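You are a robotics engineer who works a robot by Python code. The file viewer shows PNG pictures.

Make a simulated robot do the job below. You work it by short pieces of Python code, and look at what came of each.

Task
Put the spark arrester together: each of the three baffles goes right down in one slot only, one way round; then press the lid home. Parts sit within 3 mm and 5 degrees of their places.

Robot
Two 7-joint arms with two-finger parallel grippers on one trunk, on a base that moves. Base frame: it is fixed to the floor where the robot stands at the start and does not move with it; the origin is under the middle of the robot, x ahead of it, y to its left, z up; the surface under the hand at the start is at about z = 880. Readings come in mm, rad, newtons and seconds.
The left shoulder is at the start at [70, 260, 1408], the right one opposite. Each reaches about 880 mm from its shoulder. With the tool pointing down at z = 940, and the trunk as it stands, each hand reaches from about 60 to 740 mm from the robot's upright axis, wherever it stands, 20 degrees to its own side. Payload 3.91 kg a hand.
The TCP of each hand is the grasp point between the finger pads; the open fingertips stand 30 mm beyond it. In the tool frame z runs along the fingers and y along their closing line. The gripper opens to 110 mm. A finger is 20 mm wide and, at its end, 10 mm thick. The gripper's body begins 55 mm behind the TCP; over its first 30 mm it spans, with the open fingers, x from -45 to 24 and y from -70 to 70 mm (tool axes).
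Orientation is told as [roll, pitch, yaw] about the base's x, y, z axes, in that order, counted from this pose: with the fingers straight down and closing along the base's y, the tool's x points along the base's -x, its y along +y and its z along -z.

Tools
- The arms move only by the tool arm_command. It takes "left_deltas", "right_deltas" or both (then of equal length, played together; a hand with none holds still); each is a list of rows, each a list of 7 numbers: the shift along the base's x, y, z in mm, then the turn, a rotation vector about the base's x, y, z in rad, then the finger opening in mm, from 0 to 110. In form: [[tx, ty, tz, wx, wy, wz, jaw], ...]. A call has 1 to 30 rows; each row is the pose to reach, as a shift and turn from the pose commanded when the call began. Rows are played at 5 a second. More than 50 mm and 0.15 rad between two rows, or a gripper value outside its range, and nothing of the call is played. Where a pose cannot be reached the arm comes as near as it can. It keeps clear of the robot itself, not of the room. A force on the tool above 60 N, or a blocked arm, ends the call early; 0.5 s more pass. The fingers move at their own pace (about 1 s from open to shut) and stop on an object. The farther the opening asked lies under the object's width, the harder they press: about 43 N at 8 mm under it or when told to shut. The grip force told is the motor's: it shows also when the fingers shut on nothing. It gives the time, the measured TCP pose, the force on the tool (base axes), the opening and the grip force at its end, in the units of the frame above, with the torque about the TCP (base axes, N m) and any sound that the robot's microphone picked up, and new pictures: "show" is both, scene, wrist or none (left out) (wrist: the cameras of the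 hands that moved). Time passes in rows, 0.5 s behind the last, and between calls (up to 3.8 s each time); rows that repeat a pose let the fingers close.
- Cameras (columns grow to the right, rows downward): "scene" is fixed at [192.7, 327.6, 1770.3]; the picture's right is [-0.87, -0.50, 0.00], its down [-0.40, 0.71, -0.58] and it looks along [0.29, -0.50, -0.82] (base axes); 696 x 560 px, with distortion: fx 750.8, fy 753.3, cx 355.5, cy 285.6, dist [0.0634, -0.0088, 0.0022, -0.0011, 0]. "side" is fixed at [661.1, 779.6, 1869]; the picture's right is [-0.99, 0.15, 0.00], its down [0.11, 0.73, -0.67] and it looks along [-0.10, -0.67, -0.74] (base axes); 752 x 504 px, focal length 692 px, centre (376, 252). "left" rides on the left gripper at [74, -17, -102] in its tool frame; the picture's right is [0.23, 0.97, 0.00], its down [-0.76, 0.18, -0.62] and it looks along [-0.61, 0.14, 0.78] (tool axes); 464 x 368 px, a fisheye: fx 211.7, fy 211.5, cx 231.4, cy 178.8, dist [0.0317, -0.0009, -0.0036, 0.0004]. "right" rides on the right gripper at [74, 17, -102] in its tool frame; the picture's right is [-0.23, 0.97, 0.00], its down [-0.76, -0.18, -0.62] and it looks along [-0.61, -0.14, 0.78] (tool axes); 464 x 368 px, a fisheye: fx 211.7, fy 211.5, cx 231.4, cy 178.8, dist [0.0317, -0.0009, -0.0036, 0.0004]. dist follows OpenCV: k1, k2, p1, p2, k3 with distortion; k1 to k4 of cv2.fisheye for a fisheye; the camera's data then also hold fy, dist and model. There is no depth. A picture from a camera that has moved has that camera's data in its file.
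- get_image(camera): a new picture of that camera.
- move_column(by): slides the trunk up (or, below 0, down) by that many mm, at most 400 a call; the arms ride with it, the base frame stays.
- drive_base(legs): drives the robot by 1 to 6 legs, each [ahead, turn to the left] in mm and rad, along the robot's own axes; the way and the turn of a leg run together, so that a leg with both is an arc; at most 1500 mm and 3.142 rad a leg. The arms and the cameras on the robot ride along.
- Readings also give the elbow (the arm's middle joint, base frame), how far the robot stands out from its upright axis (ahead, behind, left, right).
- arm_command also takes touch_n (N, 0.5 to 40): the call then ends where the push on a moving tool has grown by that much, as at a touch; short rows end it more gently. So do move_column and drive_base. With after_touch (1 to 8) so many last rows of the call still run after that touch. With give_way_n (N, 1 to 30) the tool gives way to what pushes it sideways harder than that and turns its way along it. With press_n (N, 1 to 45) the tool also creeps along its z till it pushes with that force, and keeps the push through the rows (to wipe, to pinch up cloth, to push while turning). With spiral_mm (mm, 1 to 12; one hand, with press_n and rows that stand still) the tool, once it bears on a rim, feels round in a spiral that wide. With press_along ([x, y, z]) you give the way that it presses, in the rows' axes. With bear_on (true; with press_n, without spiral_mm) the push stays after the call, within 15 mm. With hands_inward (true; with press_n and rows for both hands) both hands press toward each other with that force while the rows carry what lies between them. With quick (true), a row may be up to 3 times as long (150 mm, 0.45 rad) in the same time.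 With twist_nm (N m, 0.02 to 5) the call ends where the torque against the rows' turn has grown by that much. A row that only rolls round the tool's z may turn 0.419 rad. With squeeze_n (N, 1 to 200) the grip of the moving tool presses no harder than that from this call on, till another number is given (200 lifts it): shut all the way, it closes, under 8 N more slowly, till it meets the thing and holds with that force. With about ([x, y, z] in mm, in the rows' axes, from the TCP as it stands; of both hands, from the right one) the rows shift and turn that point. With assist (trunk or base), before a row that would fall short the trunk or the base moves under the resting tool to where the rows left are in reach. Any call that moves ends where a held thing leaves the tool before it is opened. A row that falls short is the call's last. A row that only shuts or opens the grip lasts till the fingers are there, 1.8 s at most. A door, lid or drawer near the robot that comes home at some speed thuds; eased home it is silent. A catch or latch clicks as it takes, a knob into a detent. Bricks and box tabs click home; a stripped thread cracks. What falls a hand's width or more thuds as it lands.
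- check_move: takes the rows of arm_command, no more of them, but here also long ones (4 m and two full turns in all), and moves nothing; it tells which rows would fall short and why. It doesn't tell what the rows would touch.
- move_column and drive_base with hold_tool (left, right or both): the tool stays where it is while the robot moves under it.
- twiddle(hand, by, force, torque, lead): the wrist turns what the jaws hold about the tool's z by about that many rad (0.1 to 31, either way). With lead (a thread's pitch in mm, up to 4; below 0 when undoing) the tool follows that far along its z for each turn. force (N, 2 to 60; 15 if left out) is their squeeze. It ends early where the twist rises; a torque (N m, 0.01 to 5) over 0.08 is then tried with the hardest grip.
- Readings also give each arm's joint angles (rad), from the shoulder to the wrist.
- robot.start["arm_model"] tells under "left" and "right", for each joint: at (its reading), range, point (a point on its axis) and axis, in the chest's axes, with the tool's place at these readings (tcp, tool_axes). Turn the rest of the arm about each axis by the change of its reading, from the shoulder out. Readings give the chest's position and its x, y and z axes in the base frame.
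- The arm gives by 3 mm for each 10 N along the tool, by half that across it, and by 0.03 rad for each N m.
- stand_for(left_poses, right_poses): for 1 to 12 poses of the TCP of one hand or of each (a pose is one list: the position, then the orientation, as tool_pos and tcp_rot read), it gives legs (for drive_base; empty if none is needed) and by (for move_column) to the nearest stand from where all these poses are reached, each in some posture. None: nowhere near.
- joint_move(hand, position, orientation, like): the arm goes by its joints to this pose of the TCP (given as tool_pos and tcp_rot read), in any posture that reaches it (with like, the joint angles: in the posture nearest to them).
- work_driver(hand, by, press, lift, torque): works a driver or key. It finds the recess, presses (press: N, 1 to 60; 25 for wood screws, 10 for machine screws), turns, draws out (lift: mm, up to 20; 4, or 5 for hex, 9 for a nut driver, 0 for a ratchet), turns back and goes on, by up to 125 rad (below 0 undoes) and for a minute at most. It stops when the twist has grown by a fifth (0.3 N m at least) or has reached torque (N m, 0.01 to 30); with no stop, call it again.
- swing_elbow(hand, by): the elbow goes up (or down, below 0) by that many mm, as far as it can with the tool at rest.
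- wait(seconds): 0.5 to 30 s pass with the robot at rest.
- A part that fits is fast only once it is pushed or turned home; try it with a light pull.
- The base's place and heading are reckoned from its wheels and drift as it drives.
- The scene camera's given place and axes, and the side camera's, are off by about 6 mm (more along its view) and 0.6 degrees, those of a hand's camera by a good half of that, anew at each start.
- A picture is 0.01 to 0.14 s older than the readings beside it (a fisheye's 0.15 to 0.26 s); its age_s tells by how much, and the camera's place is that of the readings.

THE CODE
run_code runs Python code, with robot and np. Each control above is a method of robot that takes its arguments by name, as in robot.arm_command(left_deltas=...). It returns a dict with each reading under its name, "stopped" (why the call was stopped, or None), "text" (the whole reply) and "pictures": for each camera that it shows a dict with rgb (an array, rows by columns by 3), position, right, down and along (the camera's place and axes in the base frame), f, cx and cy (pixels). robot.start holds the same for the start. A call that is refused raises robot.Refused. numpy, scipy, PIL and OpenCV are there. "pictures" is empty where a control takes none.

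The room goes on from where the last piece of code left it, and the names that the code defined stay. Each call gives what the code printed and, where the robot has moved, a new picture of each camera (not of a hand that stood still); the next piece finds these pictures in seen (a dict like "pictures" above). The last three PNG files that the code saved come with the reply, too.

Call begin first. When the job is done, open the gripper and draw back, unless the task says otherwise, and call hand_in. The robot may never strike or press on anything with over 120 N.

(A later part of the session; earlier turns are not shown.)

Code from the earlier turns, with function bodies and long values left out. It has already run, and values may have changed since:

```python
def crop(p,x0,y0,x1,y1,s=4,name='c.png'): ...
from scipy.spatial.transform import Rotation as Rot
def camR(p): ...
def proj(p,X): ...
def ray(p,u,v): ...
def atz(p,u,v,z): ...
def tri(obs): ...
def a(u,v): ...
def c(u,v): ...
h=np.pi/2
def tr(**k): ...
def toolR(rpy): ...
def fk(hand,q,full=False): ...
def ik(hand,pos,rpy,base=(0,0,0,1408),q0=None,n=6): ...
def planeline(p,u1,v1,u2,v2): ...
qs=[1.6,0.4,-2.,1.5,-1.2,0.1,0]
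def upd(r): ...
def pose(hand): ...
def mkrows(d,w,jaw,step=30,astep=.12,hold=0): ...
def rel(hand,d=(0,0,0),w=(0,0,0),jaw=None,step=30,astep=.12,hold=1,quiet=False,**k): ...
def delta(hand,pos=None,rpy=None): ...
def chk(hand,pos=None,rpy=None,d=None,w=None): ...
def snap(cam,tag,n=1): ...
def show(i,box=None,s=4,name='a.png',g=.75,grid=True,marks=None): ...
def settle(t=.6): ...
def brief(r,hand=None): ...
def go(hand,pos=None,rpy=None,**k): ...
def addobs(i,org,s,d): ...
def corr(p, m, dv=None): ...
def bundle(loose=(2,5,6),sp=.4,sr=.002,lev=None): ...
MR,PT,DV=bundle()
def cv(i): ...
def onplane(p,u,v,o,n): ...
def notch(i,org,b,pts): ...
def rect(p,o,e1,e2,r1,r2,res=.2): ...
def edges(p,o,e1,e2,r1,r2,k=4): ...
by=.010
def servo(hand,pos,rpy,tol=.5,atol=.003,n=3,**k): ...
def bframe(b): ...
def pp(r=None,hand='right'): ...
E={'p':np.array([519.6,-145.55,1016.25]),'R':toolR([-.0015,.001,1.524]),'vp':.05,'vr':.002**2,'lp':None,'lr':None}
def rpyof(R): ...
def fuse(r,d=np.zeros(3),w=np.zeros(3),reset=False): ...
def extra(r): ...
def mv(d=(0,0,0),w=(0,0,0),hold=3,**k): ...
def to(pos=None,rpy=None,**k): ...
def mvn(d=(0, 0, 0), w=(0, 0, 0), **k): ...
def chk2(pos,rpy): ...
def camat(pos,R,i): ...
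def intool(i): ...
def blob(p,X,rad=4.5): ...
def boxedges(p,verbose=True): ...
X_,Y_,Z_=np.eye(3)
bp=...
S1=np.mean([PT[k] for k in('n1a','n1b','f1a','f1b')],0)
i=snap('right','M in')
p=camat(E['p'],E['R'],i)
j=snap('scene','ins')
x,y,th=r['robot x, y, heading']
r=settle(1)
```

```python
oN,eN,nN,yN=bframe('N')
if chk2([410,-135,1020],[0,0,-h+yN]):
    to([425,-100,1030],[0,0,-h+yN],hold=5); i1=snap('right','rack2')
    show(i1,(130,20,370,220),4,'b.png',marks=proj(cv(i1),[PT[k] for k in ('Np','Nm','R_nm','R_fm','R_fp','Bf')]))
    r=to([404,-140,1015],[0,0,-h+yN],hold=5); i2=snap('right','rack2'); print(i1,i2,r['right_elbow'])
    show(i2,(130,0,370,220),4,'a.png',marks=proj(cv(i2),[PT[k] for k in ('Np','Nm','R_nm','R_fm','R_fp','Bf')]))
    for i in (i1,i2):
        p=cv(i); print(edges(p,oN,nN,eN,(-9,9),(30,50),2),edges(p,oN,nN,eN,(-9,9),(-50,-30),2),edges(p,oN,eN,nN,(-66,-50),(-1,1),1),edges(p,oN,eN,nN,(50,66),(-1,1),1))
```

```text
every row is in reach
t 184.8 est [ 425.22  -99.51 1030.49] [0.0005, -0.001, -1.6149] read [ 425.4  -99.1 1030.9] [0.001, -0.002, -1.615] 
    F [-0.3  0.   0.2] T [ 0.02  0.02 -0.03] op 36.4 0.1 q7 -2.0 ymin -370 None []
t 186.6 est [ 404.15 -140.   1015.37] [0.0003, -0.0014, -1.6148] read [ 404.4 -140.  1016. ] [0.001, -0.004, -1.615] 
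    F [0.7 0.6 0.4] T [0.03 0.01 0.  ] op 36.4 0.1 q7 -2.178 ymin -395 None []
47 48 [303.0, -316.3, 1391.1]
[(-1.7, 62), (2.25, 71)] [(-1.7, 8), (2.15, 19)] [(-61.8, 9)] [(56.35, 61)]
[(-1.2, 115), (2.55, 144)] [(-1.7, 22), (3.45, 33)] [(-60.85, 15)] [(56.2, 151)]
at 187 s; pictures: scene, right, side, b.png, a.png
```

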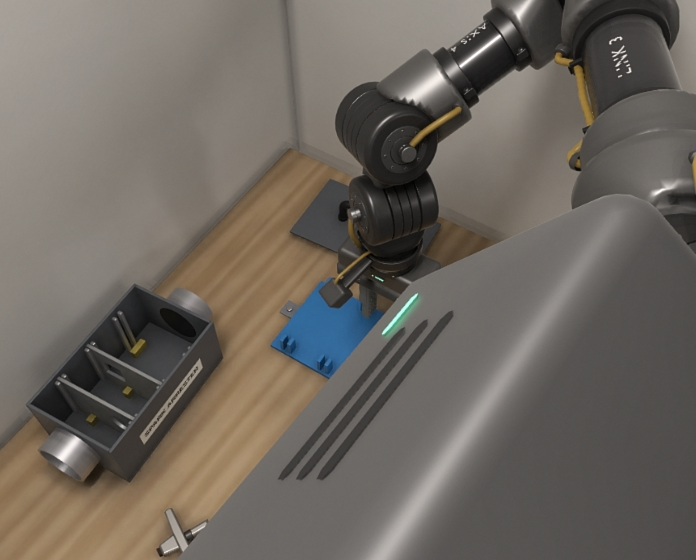

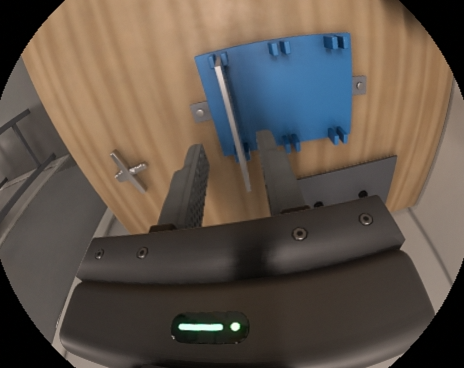

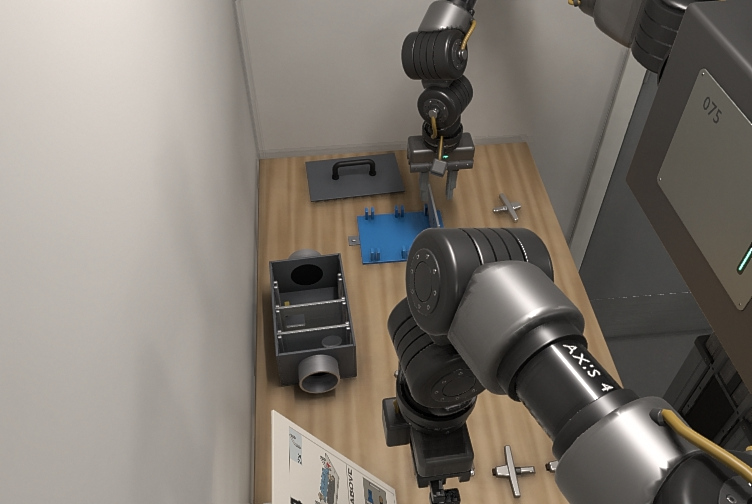

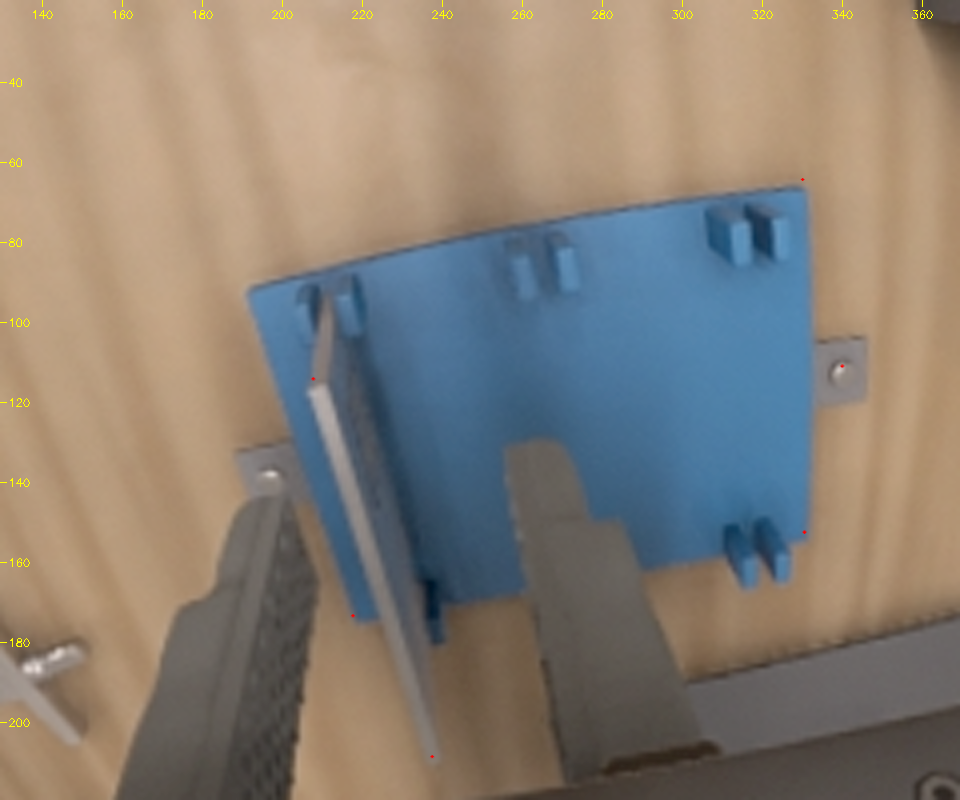

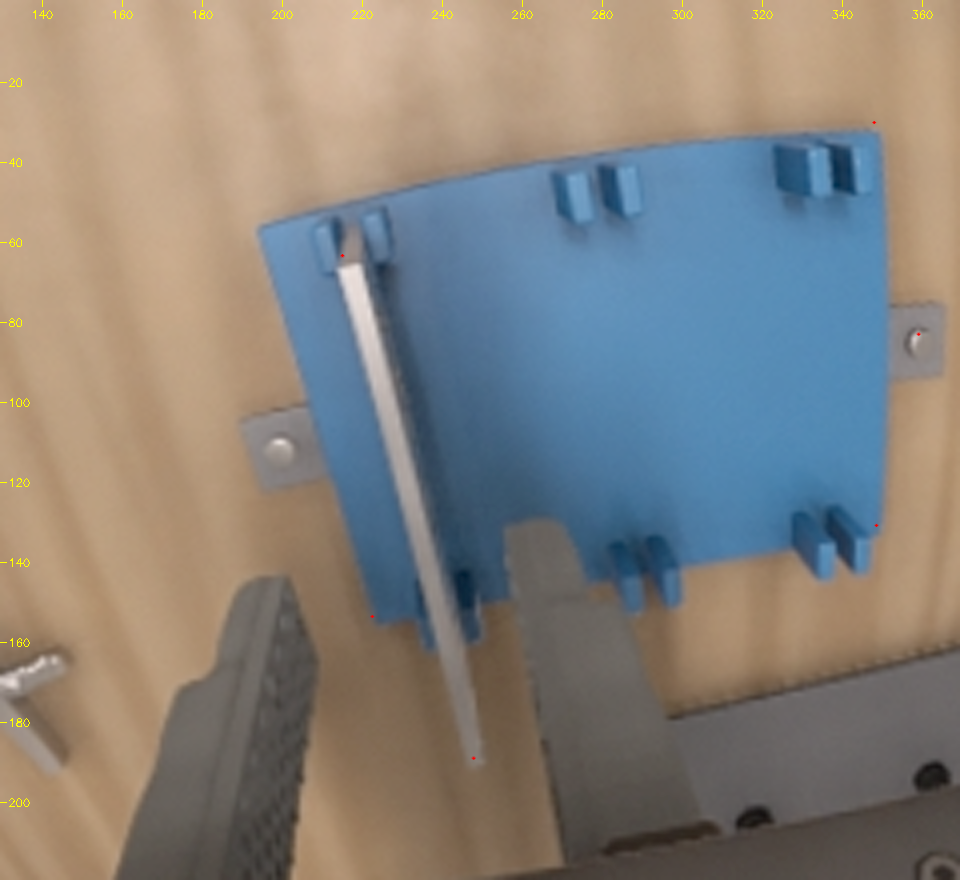

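```python
r=to([404.6,-143,985],[0,0,-h+yN],step=10,touch_n=6)
r=to([404.6,-143,958],[0,0,-h+yN],step=10,touch_n=6); print(r['right_elbow'])
settle(); i=snap('right','atN'); pt=intool(i); print(i)
show(i,(185,45,245,105),12,'a.png',marks=proj(pt,bp))
show(i,(120,0,360,240),4,'b.png',marks=proj(pt,bp))
```

```text
t 188.7 est [ 404.46 -142.77  984.97] [0.0, 0.0, -1.6147] read [ 404.1 -142.2  984.9] [0.001, -0.004, -1.615] 
    F [-0.7 -1.1  0.3] T [-0.04  0.03  0.02] op 36.4 0.0 q7 -2.248 ymin -392 None []
t 190.5 est [ 404.58 -142.88  958.12] [0.0003, -0.0005, -1.6148] read [ 404.5 -142.5  958.5] [0.001, -0.002, -1.615] 
    F [-0.1  0.2  0.4] T [ 0.02 -0.02 -0.01] op 36.4 0.0 q7 -2.297 ymin -388 None []
[310.7, -308.3, 1360.7]
49
at 191 s; pictures: scene, right, side, a.png, b.png
```

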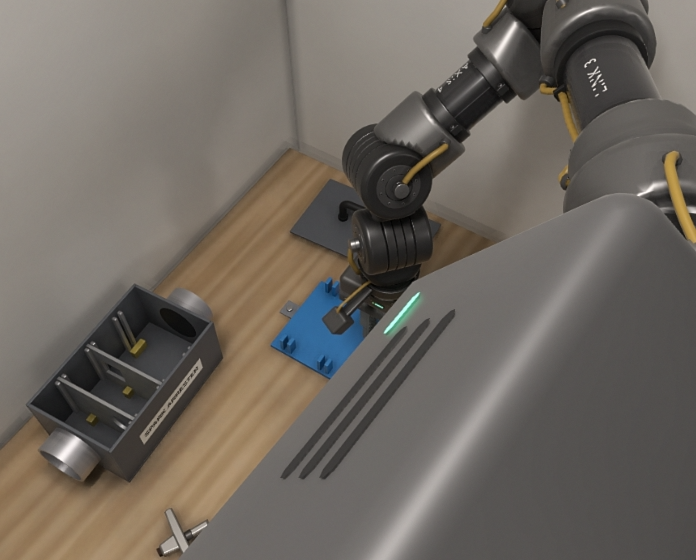

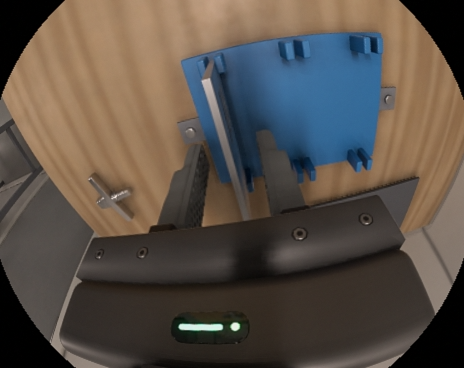

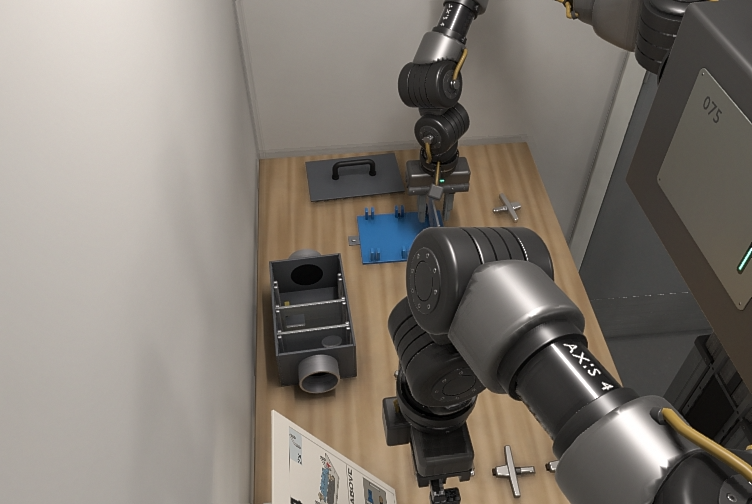

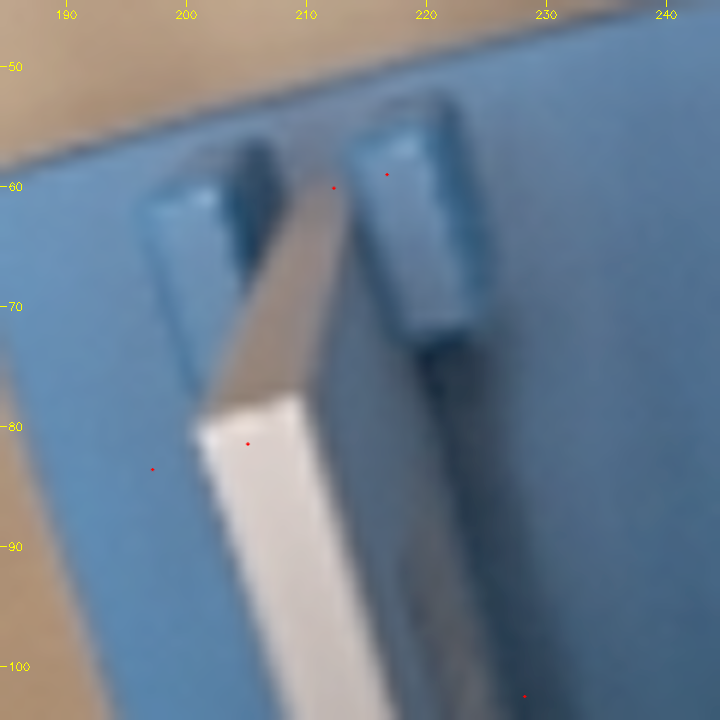

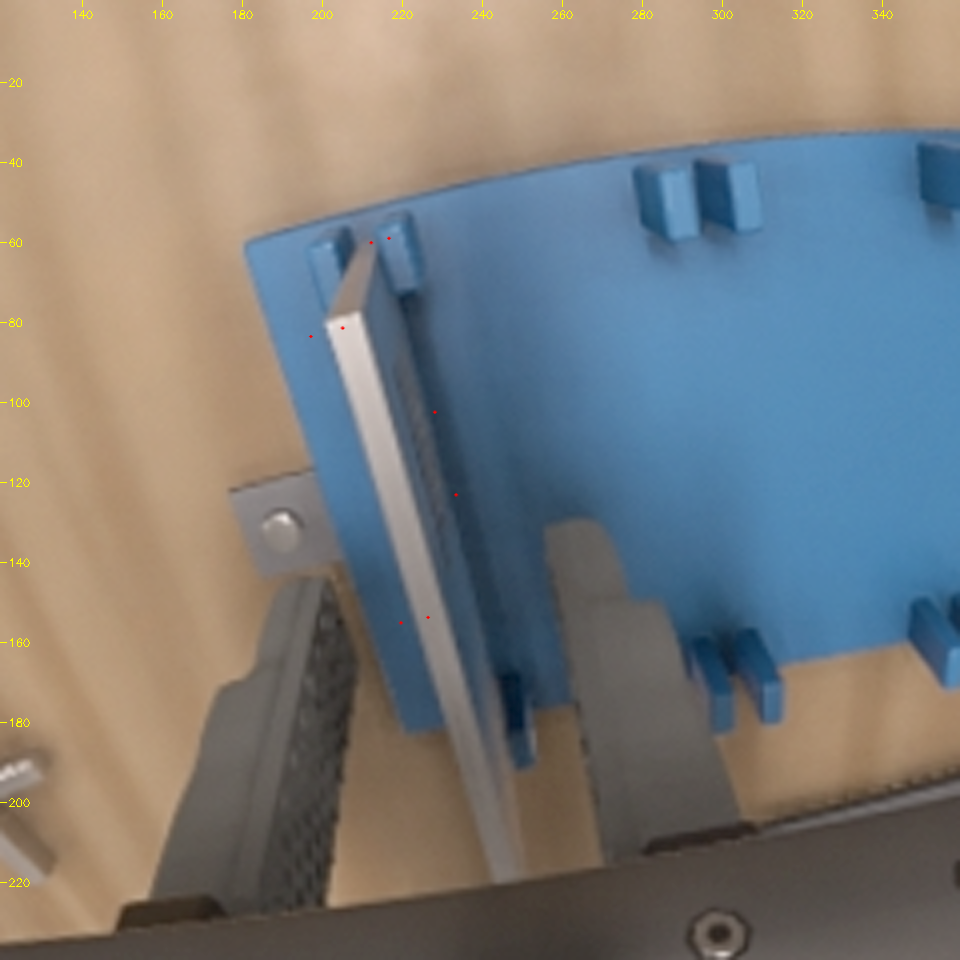

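```python
mv(-1.3*nN)
mv(jaw=14,hold=2)
r=mvn(jaw=0,hold=5)
r=settle(.6); pp(r)
if abs(r['right_force'][0])<4 and r['right_opening']>2:
    mvn([0,0,6],step=3,touch_n=10)
    mv([0,0,30],step=6,touch_n=10)
i=snap('right','liftN'); print(i)
show(i,(185,45,245,105),12,'a.png',marks=proj(pt,bp))
```

```text
t 192.0 est [ 403.32 -142.98  957.92] [0.0003, -0.0005, -1.6148] read [ 403.5 -143.6  957.1] [0.001, -0.002, -1.615] 
    F [-0.5 -0.1  0.1] T [0.01 0.   0.01] op 36.4 0.1 q7 -2.297 ymin -388 None []
t 193.2 est [ 403.4  -143.13  957.77] [-0.0009, 0.0011, -1.6148] read [ 403.8 -143.9  957. ] [-0.005, 0.007, -1.615] 
    F [ 0.   0.5 -0.8] T [-0.02  0.02  0.  ] op 14.3 0.1 q7 -2.306 ymin -389 None []
t 195.0 est [ 403.4  -143.13  957.77] [-0.002, 0.0022, -1.6149] read [ 403.9 -144.   956.9] [-0.007, 0.007, -1.615] 
    F [-0.2 -0.3  0.6] T [-0.01 -0.01 -0.02] op 3.2 43.0 q7 -2.306 ymin -389 None []
t 195.6 [ 403.9 -144.   956.9] [-0.007, 0.007, -1.615] F [ 0.6  0.8 -0.6] T [0.   0.01 0.03] op 3.2 chest [72.0, 284.3, 1404.8] None
t 196.8 est [ 403.34 -143.05  963.69] [-0.0009, 0.0011, -1.6148] read [ 403.  -142.6  963.2] [-0.007, 0.007, -1.615] 
    F [-0.5  0.  -1.1] T [ 0.   -0.01 -0.05] op 3.2 42.8 q7 -2.295 ymin -390 None []
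t 198.8 est [ 403.48 -143.2   993.85] [-0.0009, 0.0011, -1.6148] read [ 403.9 -143.6  994.3] [-0.007, 0.007, -1.615] 
    F [-0.5  1.  -0.3] T [-0.01  0.01  0.  ] op 3.2 42.9 q7 -2.243 ymin -395 None []
50
at 199 s; pictures: scene, right, side, a.png
```

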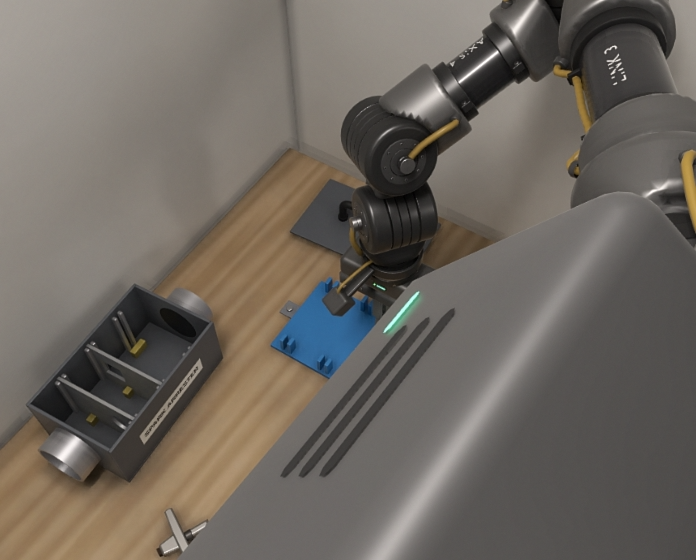

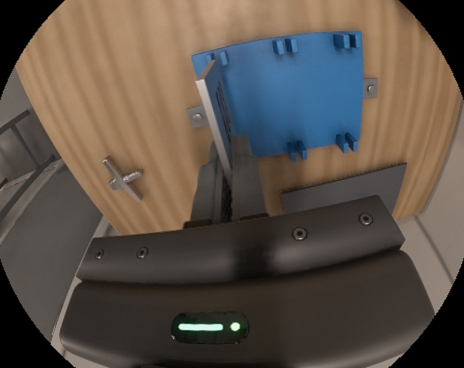

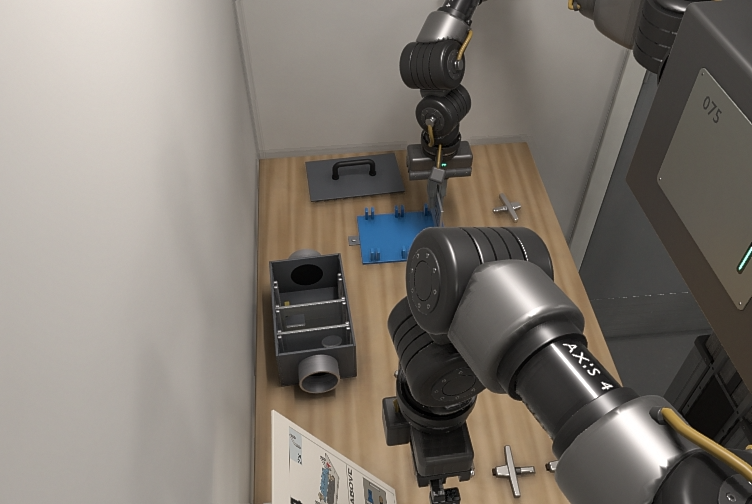

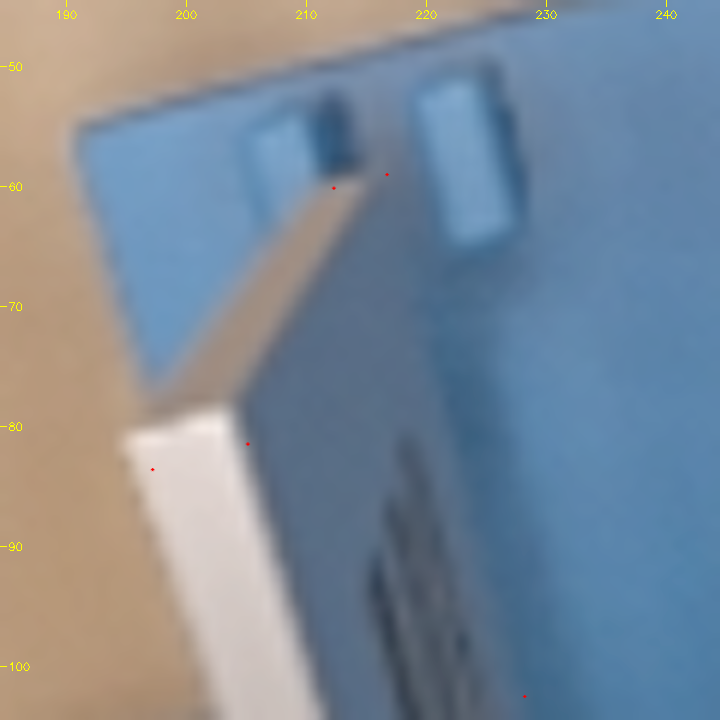

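```python
to([420,-120,1040],hold=0); to([480,-50,1080],[0,0,-2.4],hold=0)
to([500,-40,1080],[0,0,2.2],hold=0,astep=.13)
to([540,-20,1080],[0,0,.9],hold=0,astep=.13)
T1=S1+[1.5,-2,0]
if chk2([T1[0],T1[1],1075],[0,0.007,by]):
    to([T1[0],T1[1],1075],[0,0.007,by],step=20,astep=.1,hold=5)
    ids=[snap('right','overslot')]
    mv([0,0,-8],hold=4); ids.append(snap('right','overslot')); mv([0,0,-7],hold=5); ids.append(snap('right','overslot'))
    for i in ids:
        p=cv(i); print(i,[ (k,(atz(p,*blob(p,PT[k]+[.5,-2,0]),PT[k][2])-PT[k])[:2]) for k in ('n1b','n3b','f3b')])
    pt=intool(i)
    print('top face y',edges(pt,[0,0,-10.2],Y_,X_,(-5,5),(40,55),2),edges(pt,[0,0,-10.2],Y_,X_,(-5,5),(18,28),2),'top end x',edges(pt,[0,0,-10.2],X_,Y_,(54,63),(-1,1),1))
    show(i,(185,45,245,105),14,'a.png',marks=proj(pt,bp))
    show(i,(140,10,400,210),4,'b.png',marks=proj(camat(E['p'],E['R'],i),[PT[k] for k in PT if k[0] in 'CKnf']))
    j=snap('side','overslot'); show(j,(258,220,360,350),7,'c.png')
```

```text
t 199.7 est [ 420.45 -120.   1040.02] [-0.0021, 0.0018, -1.6149] read [ 422.6 -120.  1040.1] [-0.007, 0.005, -1.615] 
    F [-0.8  0.3 -0.2] T [ 0.04 -0.01  0.01] op 3.2 42.8 q7 -2.08 ymin -384 None []
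t 201.8 est [ 479.14  -50.24 1079.73] [-0.0003, -0.0003, -2.3997] read [ 477.8  -50.6 1079.3] [-0.001, -0.001, -2.399] 
    F [ 1.3  0.1 -0.4] T [-0.01  0.03  0.01] op 3.2 43.2 q7 -1.079 ymin -330 None []
t 204.9 est [ 500.74  -40.21 1079.89] [0.0004, -0.0, 2.1996] read [ 501.4  -40.4 1079.8] [0.001, 0.0, 2.199] 
    F [ 0.5  0.1 -1.1] T [ 0.   -0.02  0.  ] op 3.2 43.0 q7 0.592 ymin -315 None []
t 207.4 est [ 539.06  -19.9  1080.88] [-0.0, 0.0004, 0.9012] read [ 538.2  -19.8 1081.7] [0.0, 0.001, 0.903] 
    F [-0.8  0.7 -0.8] T [ 0.02 -0.01  0.  ] op 3.2 43.1 q7 1.854 ymin -289 None []
every row is in reach
t 210.4 est [ 658.83   10.92 1074.03] [0.0012, 0.0086, 0.0108] read [ 658.9   11.6 1073.2] [0.003, 0.011, 0.012] 
    F [-0.5 -0.1 -0.7] T [-0.01  0.04 -0.01] op 3.2 43.2 q7 2.45 ymin -214 None []
t 211.6 est [ 658.61   11.16 1065.95] [0.0012, 0.0086, 0.0108] read [ 658.2   11.6 1065.8] [0.003, 0.011, 0.012] 
    F [ 0.3 -0.9 -0.8] T [ 0.   -0.01  0.  ] op 3.2 43.2 q7 2.442 ymin -212 None []
t 212.8 est [ 658.69   11.12 1058.96] [0.0012, 0.0086, 0.0108] read [ 658.9   11.  1059. ] [0.003, 0.011, 0.012] 
    F [ 1.  -0.1 -1.2] T [-0.04  0.02 -0.01] op 3.2 43.1 q7 2.435 ymin -211 None []
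51 [('n1b', array([-1.11, -1.29])), ('n3b', array([ 0.77, -5.49])), ('f3b', array([-2.3 , -4.71]))]
52 [('n1b', array([-0.57, -1.93])), ('n3b', array([ 0.85, -6.02])), ('f3b', array([-2.18, -5.25]))]
53 [('n1b', array([-1.  , -1.06])), ('n3b', array([ 0.66, -4.73])), ('f3b', array([-1.98, -3.74]))]
top face y [(-2.35, 181), (1.6, 126)] [(-2.25, 84), (1.6, 76)] top end x [(59.75, 79)]
at 213 s; pictures: scene, right, side, a.png, b.png, c.png
```

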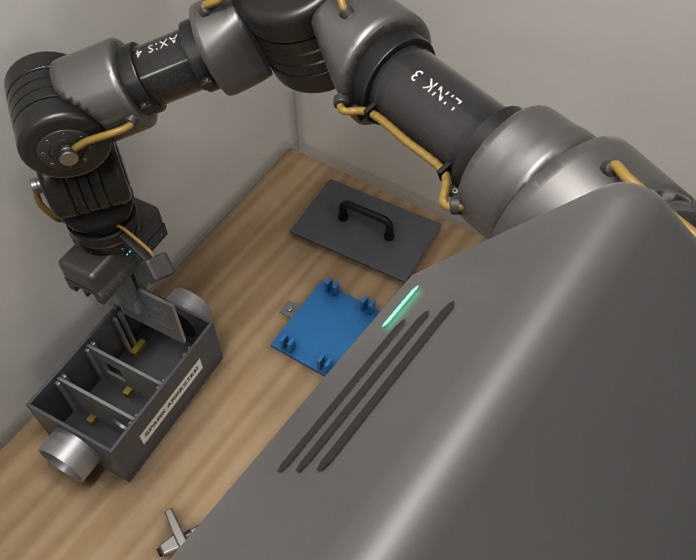

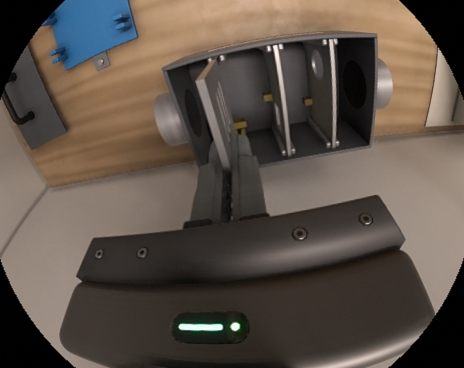

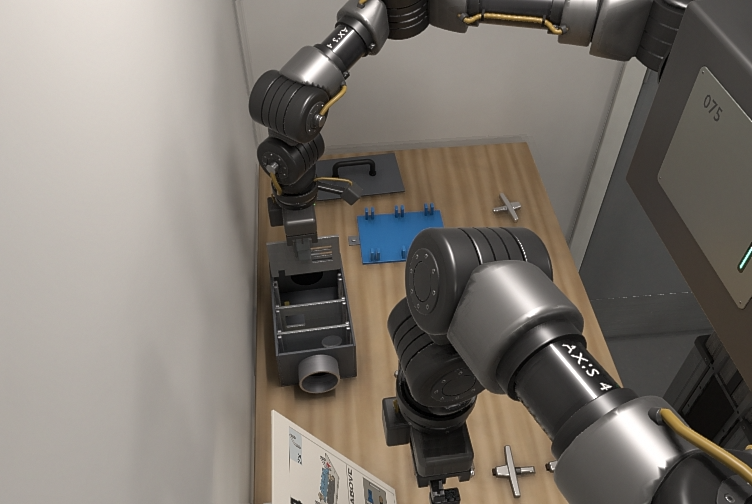

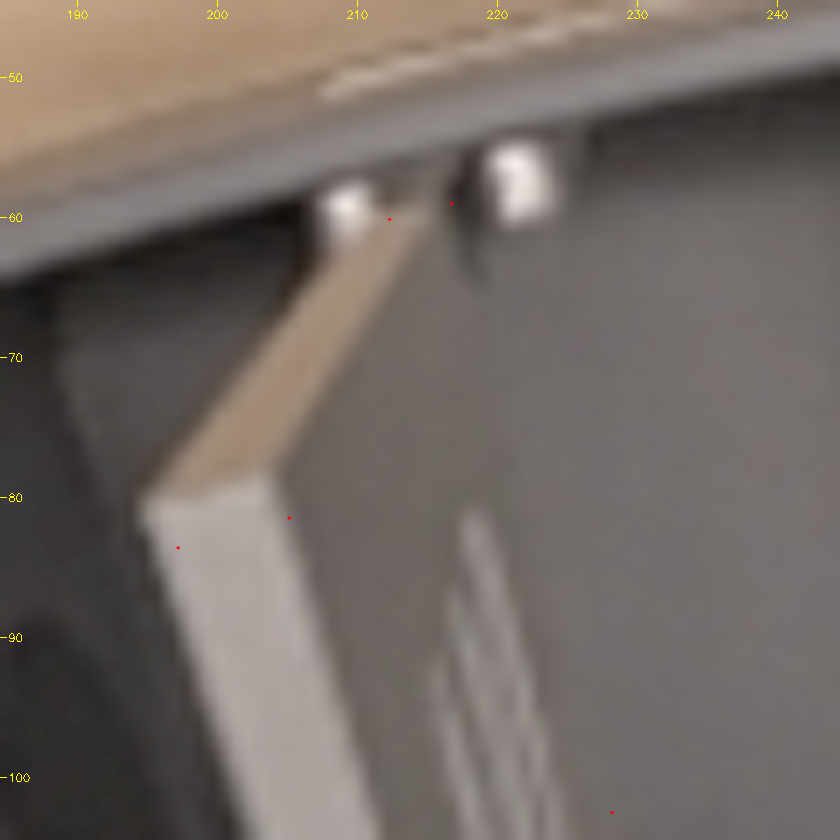

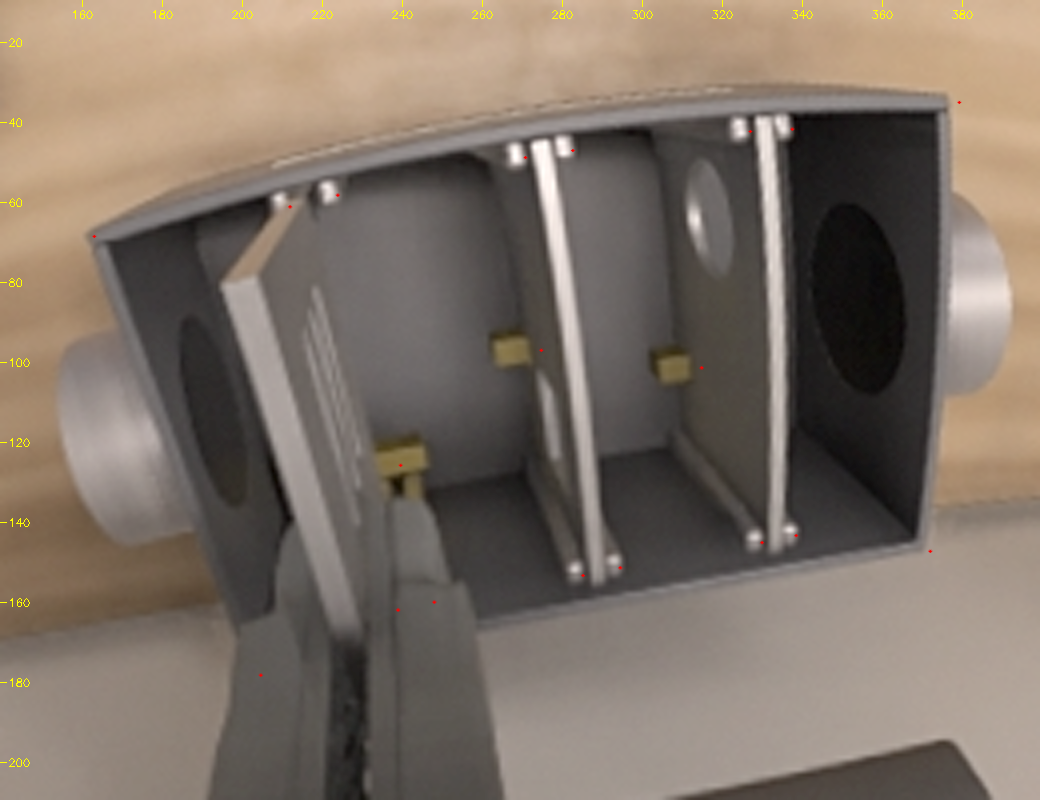

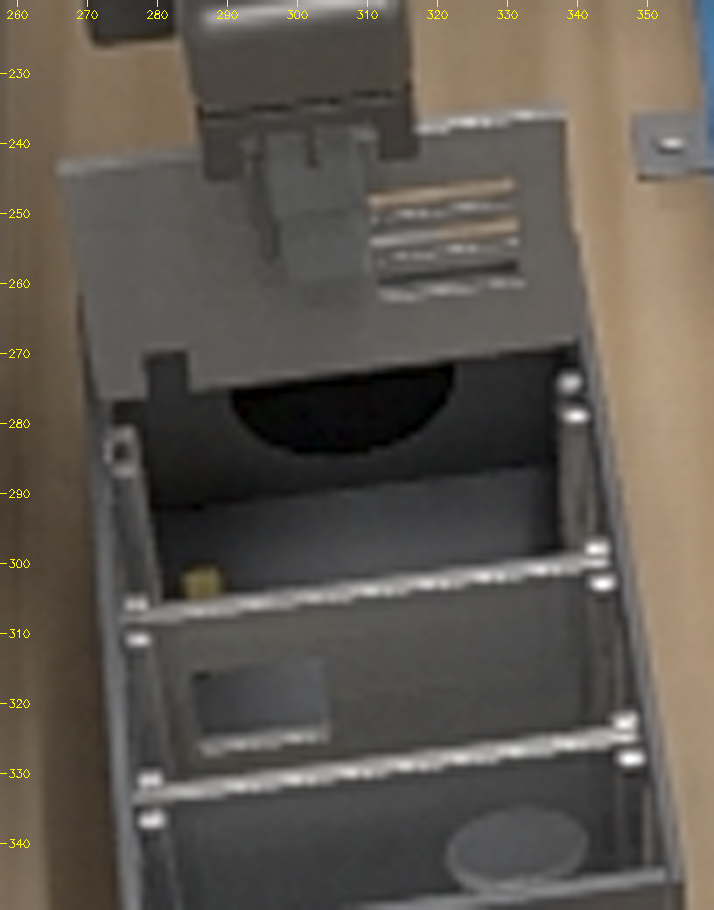

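```python
mv([-1.0,0,0])
r=mv([0,0,-6],step=2,touch_n=4)
i=snap('right','ins'); show(i,(185,45,245,105),12,'a.png',marks=proj(pt,bp))
if not r['stopped']: r=mv([0,0,-9],step=1,touch_n=4)
if not r['stopped']: r=mv([0,0,-14],step=1.5,touch_n=6)
i=snap('right','ins'); show(i,(185,45,245,105),12,'b.png',marks=proj(pt,bp))
j=snap('side','ins'); show(j,(258,220,360,350),7,'c.png')
```

```text
t 213.7 est [ 657.69   11.2  1059.01] [0.0012, 0.0086, 0.0108] read [ 657.7   11.5 1059.2] [0.003, 0.011, 0.012] 
    F [-0.4  0.1 -1.6] T [-0.01 -0.01  0.01] op 3.2 43.2 q7 2.438 ymin -212 None []
t 215.1 est [ 657.91   10.98 1053.03] [0.0012, 0.0086, 0.0108] read [ 658.9   10.  1053.1] [0.003, 0.011, 0.012] 
    F [-0.7 -0.2 -0.4] T [ 0.01 -0.05 -0.04] op 3.2 43.1 q7 2.433 ymin -212 None []
t 217.7 est [ 657.78   10.97 1044.03] [0.0012, 0.0086, 0.0108] read [ 657.1   10.9 1044. ] [0.003, 0.011, 0.012] 
    F [ 0.2  0.2 -1.1] T [ 0.01  0.01 -0.04] op 3.2 42.8 q7 2.428 ymin -211 None []
t 220.5 est [ 657.8    10.83 1029.96] [0.0008, 0.0069, 0.0112] read [ 657.9   10.  1029.6] [0.0, 0.003, 0.012] 
    F [ 1.4  0.  -0.3] T [ 0.02 -0.09  0.01] op 3.2 43.3 q7 2.419 ymin -209 None []
at 221 s; pictures: scene, right, side, a.png, b.png, c.png
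```

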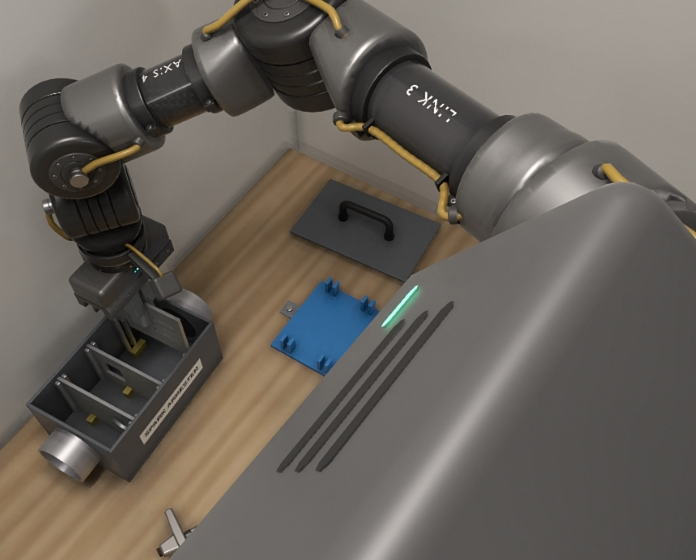

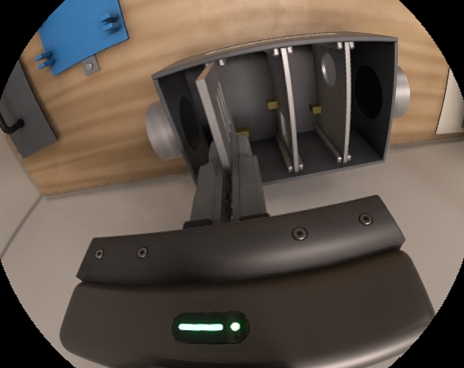

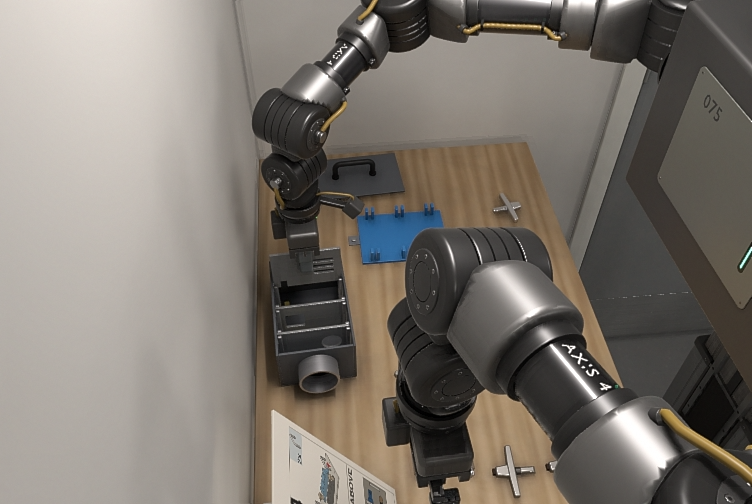

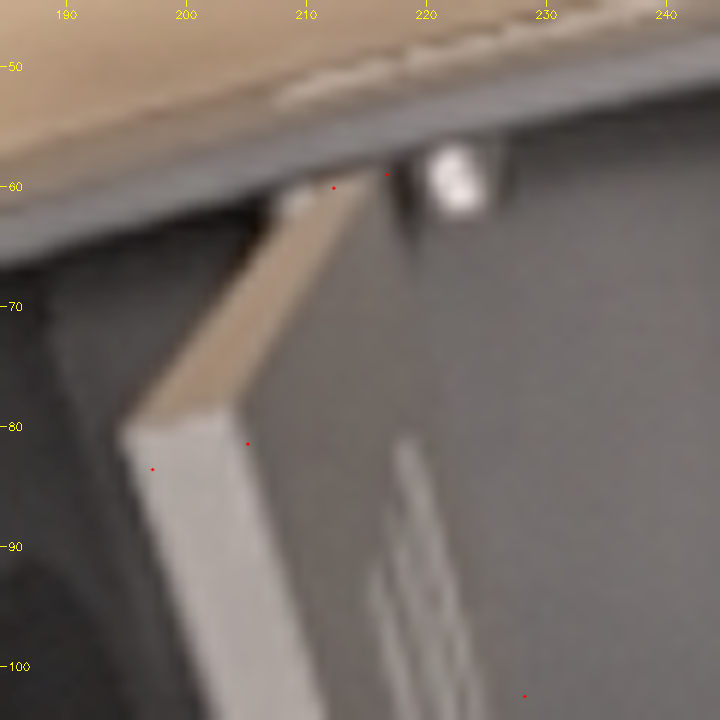

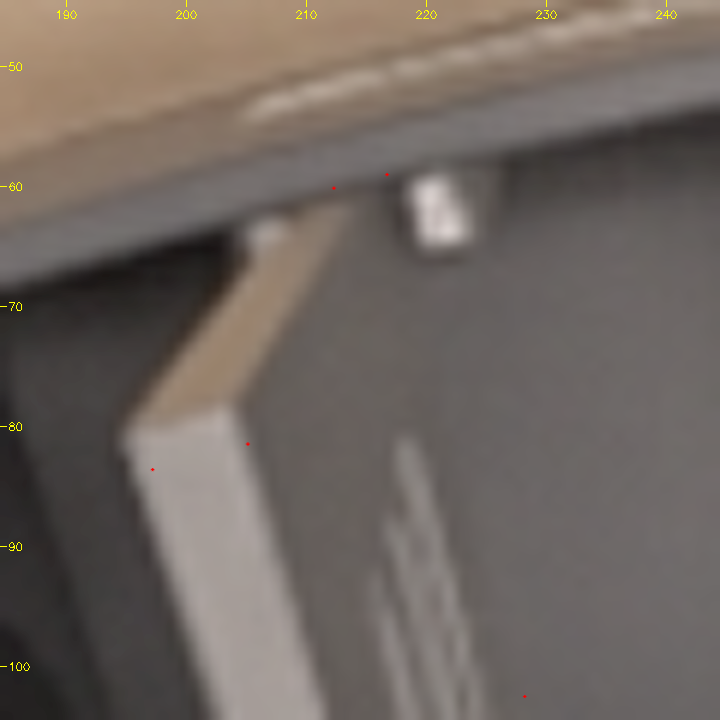

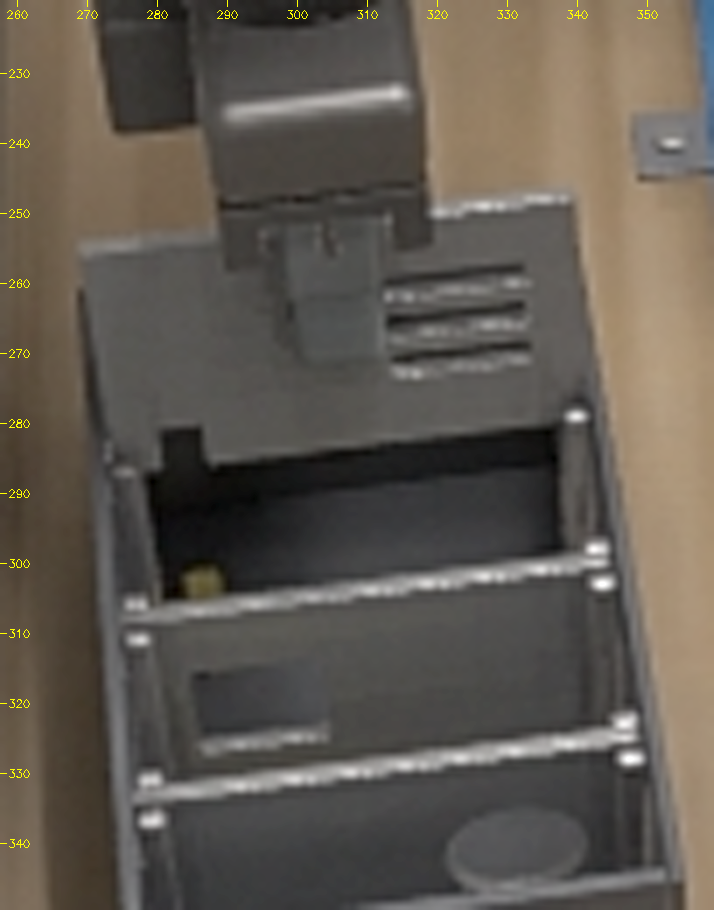

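```python
mv([.6,0,0])
r=mv([0,0,-45],step=3,touch_n=6)
if not r['stopped']: r=mv([0,0,-24],step=1.5,touch_n=6)
if not r['stopped']:
    for k in range(4):
        r=mvn([0,0,-1.3],hold=4)
        if r['right_force'][2]>2.5: break
i=snap('right','ins'); show(i,(140,20,400,240),4,'a.png')
```

```text
t 221.4 est [ 658.24   10.77 1029.88] [0.0011, 0.0074, 0.0106] read [ 657.2   10.4 1029.3] [0.002, 0.009, 0.009] 
    F [-0.4 -0.1 -0.7] T [ 0.   -0.03  0.03] op 3.2 43.6 q7 2.416 ymin -208 None []
t 225.5 est [658.5   10.73 984.91] [0.0011, 0.0074, 0.0106] read [660.   10.5 985.1] [0.002, 0.009, 0.009] 
    F [ 0.3 -0.4 -0.8] T [0.   0.01 0.03] op 3.2 42.9 q7 2.365 ymin -198 None []
t 229.5 est [658.52  10.59 960.79] [0.0013, 0.0073, 0.0103] read [658.7   9.7 960.1] [0.002, 0.007, 0.009] 
    F [ 0.5 -0.5 -1. ] T [ 0.02  0.01 -0.01] op 3.2 43.0 q7 2.353 ymin -191 None []
t 230.6 est [658.5   10.64 959.46] [0.0014, 0.0076, 0.0101] read [658.3  11.  959.2] [0.002, 0.009, 0.009] 
    F [ 0.5  0.1 -1.4] T [-0.01 -0.01 -0.01] op 3.2 42.9 q7 2.353 ymin -190 None []
t 231.7 est [658.52  10.64 958.26] [0.0014, 0.0073, 0.0101] read [658.5  11.  958.7] [0.002, 0.007, 0.009] 
    F [ 0.1  0.3 -1. ] T [0.   0.02 0.  ] op 3.2 43.9 q7 2.351 ymin -190 None []
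t 232.8 est [658.53  10.52 957.16] [0.0016, 0.0069, 0.0103] read [658.6  10.1 959. ] [0.003, 0.005, 0.01] 
    F [ 0.6 -0.1  1.6] T [-0.02 -0.06 -0.03] op 3.2 43.2 q7 2.349 ymin -190 None []
t 233.9 est [658.52  10.59 955.59] [0.0012, 0.0069, 0.0103] read [658.6  10.2 959. ] [0.001, 0.005, 0.01] 
    F [-0.3 -1.8  3.4] T [-0.05 -0.03  0.01] op 3.2 42.6 q7 2.351 ymin -190 None []
at 234 s; pictures: scene, right, side, a.png
```

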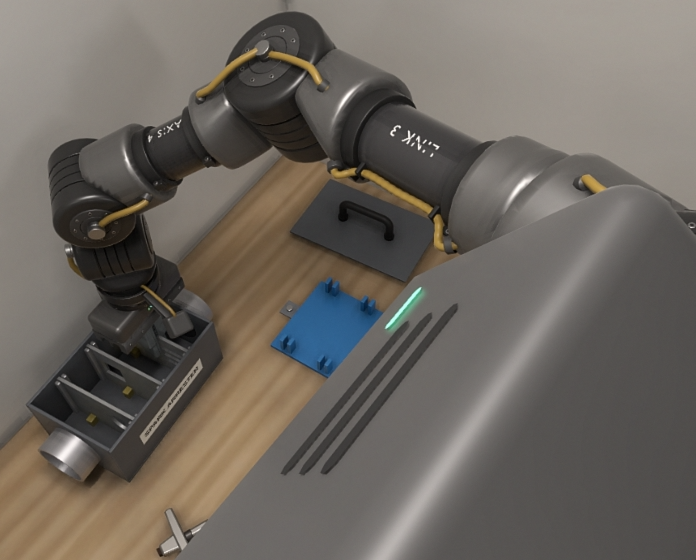

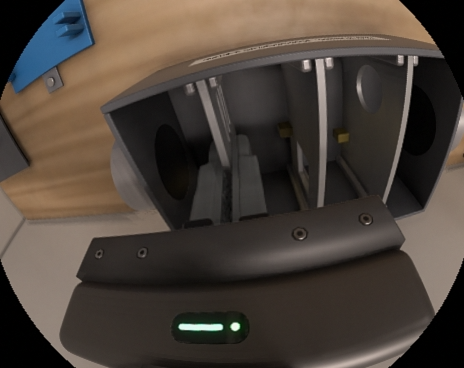

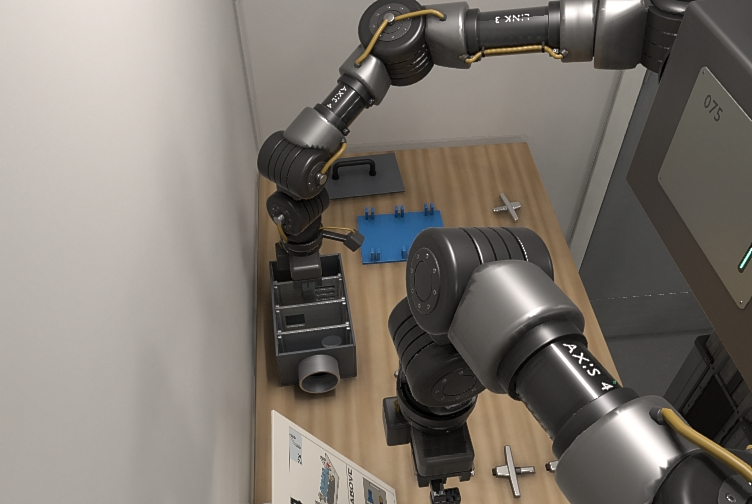

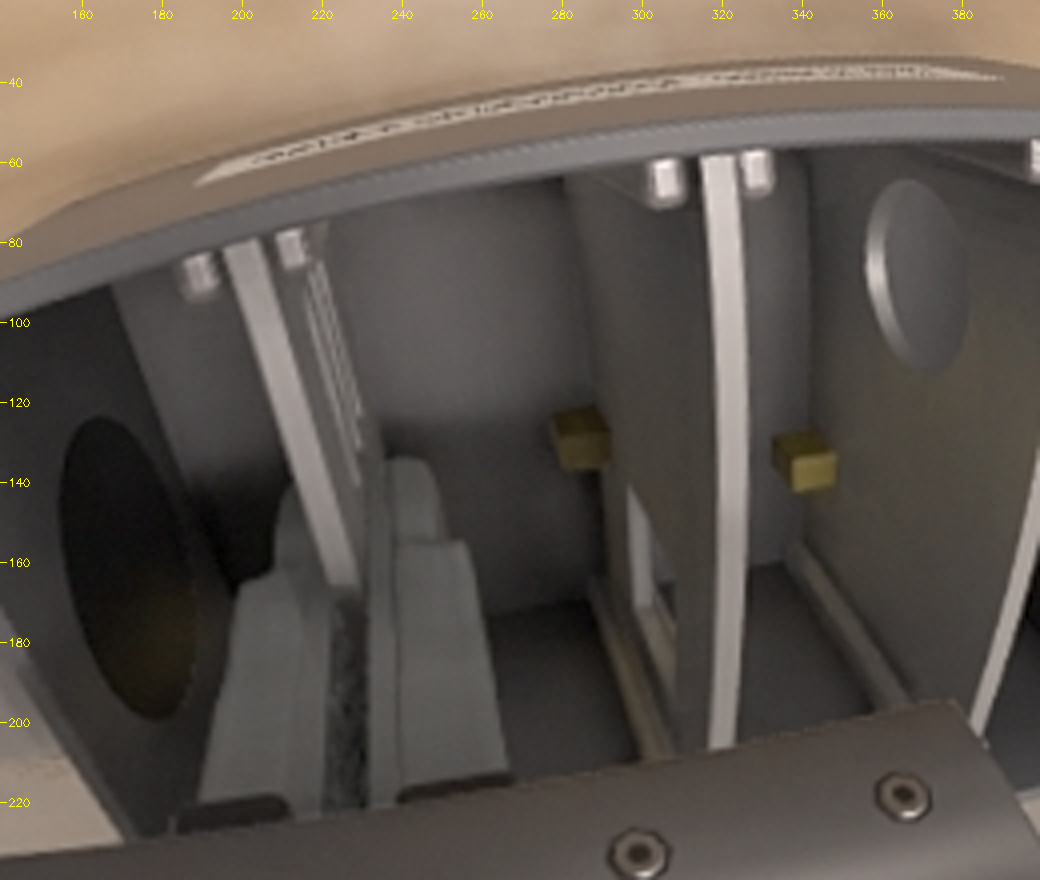

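```python
mvn([0,0,2.3],hold=2)
mvn(jaw=22,hold=4)
mv([0,0,68],step=10,touch_n=8)
B2=[]
to([645,30,1035],[0,0,0],jaw=100,hold=5); B2.append(snap('right','box2'))
to([645,95,1035],[0,0,0],hold=5); B2.append(snap('right','box2'))
to([640,40,1060],[0,0,h],hold=5); B2.append(snap('right','box2'))
to([655,62,1075],[0,0,h],hold=5); B2.append(snap('right','box2'))
print(B2)
show(B2[0],(130,20,410,230),4,'a.png'); show(B2[1],(70,20,350,230),4,'b.png'); show(B2[2],(100,0,340,240),4,'c.png')
```

```text
t 234.7 est [658.47  10.54 958.05] [0.0009, 0.0076, 0.0104] read [658.1  10.2 959.1] [-0.001, 0.009, 0.011] 
    F [ 0.9 -2.2 -0.4] T [ 0.   -0.04 -0.06] op 3.2 43.2 q7 2.353 ymin -190 None []
t 236.3 est [658.52  10.59 957.89] [0.0013, 0.0073, 0.0103] read [658.3  10.2 958.9] [-0.001, 0.009, 0.011] 
    F [-0.3 -0.2 -1.1] T [ 0.   -0.01  0.03] op 22.2 0.0 q7 2.351 ymin -190 None []
t 239.8 est [ 658.36   10.54 1025.89] [0.0013, 0.0073, 0.0103] read [ 657.6   10.3 1025.9] [-0.001, 0.009, 0.011] 
    F [ 1.3 -0.7  0.7] T [ 0.02 -0.02  0.  ] op 22.2 0.0 q7 2.409 ymin -207 None []
t 241.3 est [ 645.1   30.  1035.2] [0.0, -0.0004, 0.0002] read [ 645.6   30.  1036.2] [0.0, -0.002, 0.001] 
    F [ 0.5 -0.1 -0.3] T [ 0.03  0.02 -0.01] op 99.7 0.0 q7 2.508 ymin -204 None []
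t 243.1 est [ 644.78   95.13 1034.93] [-0.0, 0.0, 0.0] read [ 643.8   95.7 1034.6] [0.0, -0.002, 0.001] 
    F [ 0.4 -0.8 -0.5] T [0.01 0.01 0.  ] op 99.7 0.2 q7 2.606 ymin -155 None []
t 246.9 est [ 640.3    40.15 1060.35] [-0.0008, -0.0015, 1.5705] read [ 640.6   40.3 1060.7] [-0.002, -0.004, 1.57] 
    F [-0.7  0.3  0.1] T [-0.01 -0.03 -0.04] op 99.7 0.0 q7 1.075 ymin -196 None []
t 248.6 est [ 654.62   62.1  1074.97] [0.0, 0.0, 1.5708] read [ 653.9   62.3 1074.9] [-0.002, -0.004, 1.57] 
    F [ 0.1  0.3 -0.1] T [-0.01 -0.01  0.  ] op 99.7 0.0 q7 1.091 ymin -172 None []
[59, 60, 61, 62]
at 249 s; pictures: scene, right, side, a.png, b.png, c.png
```

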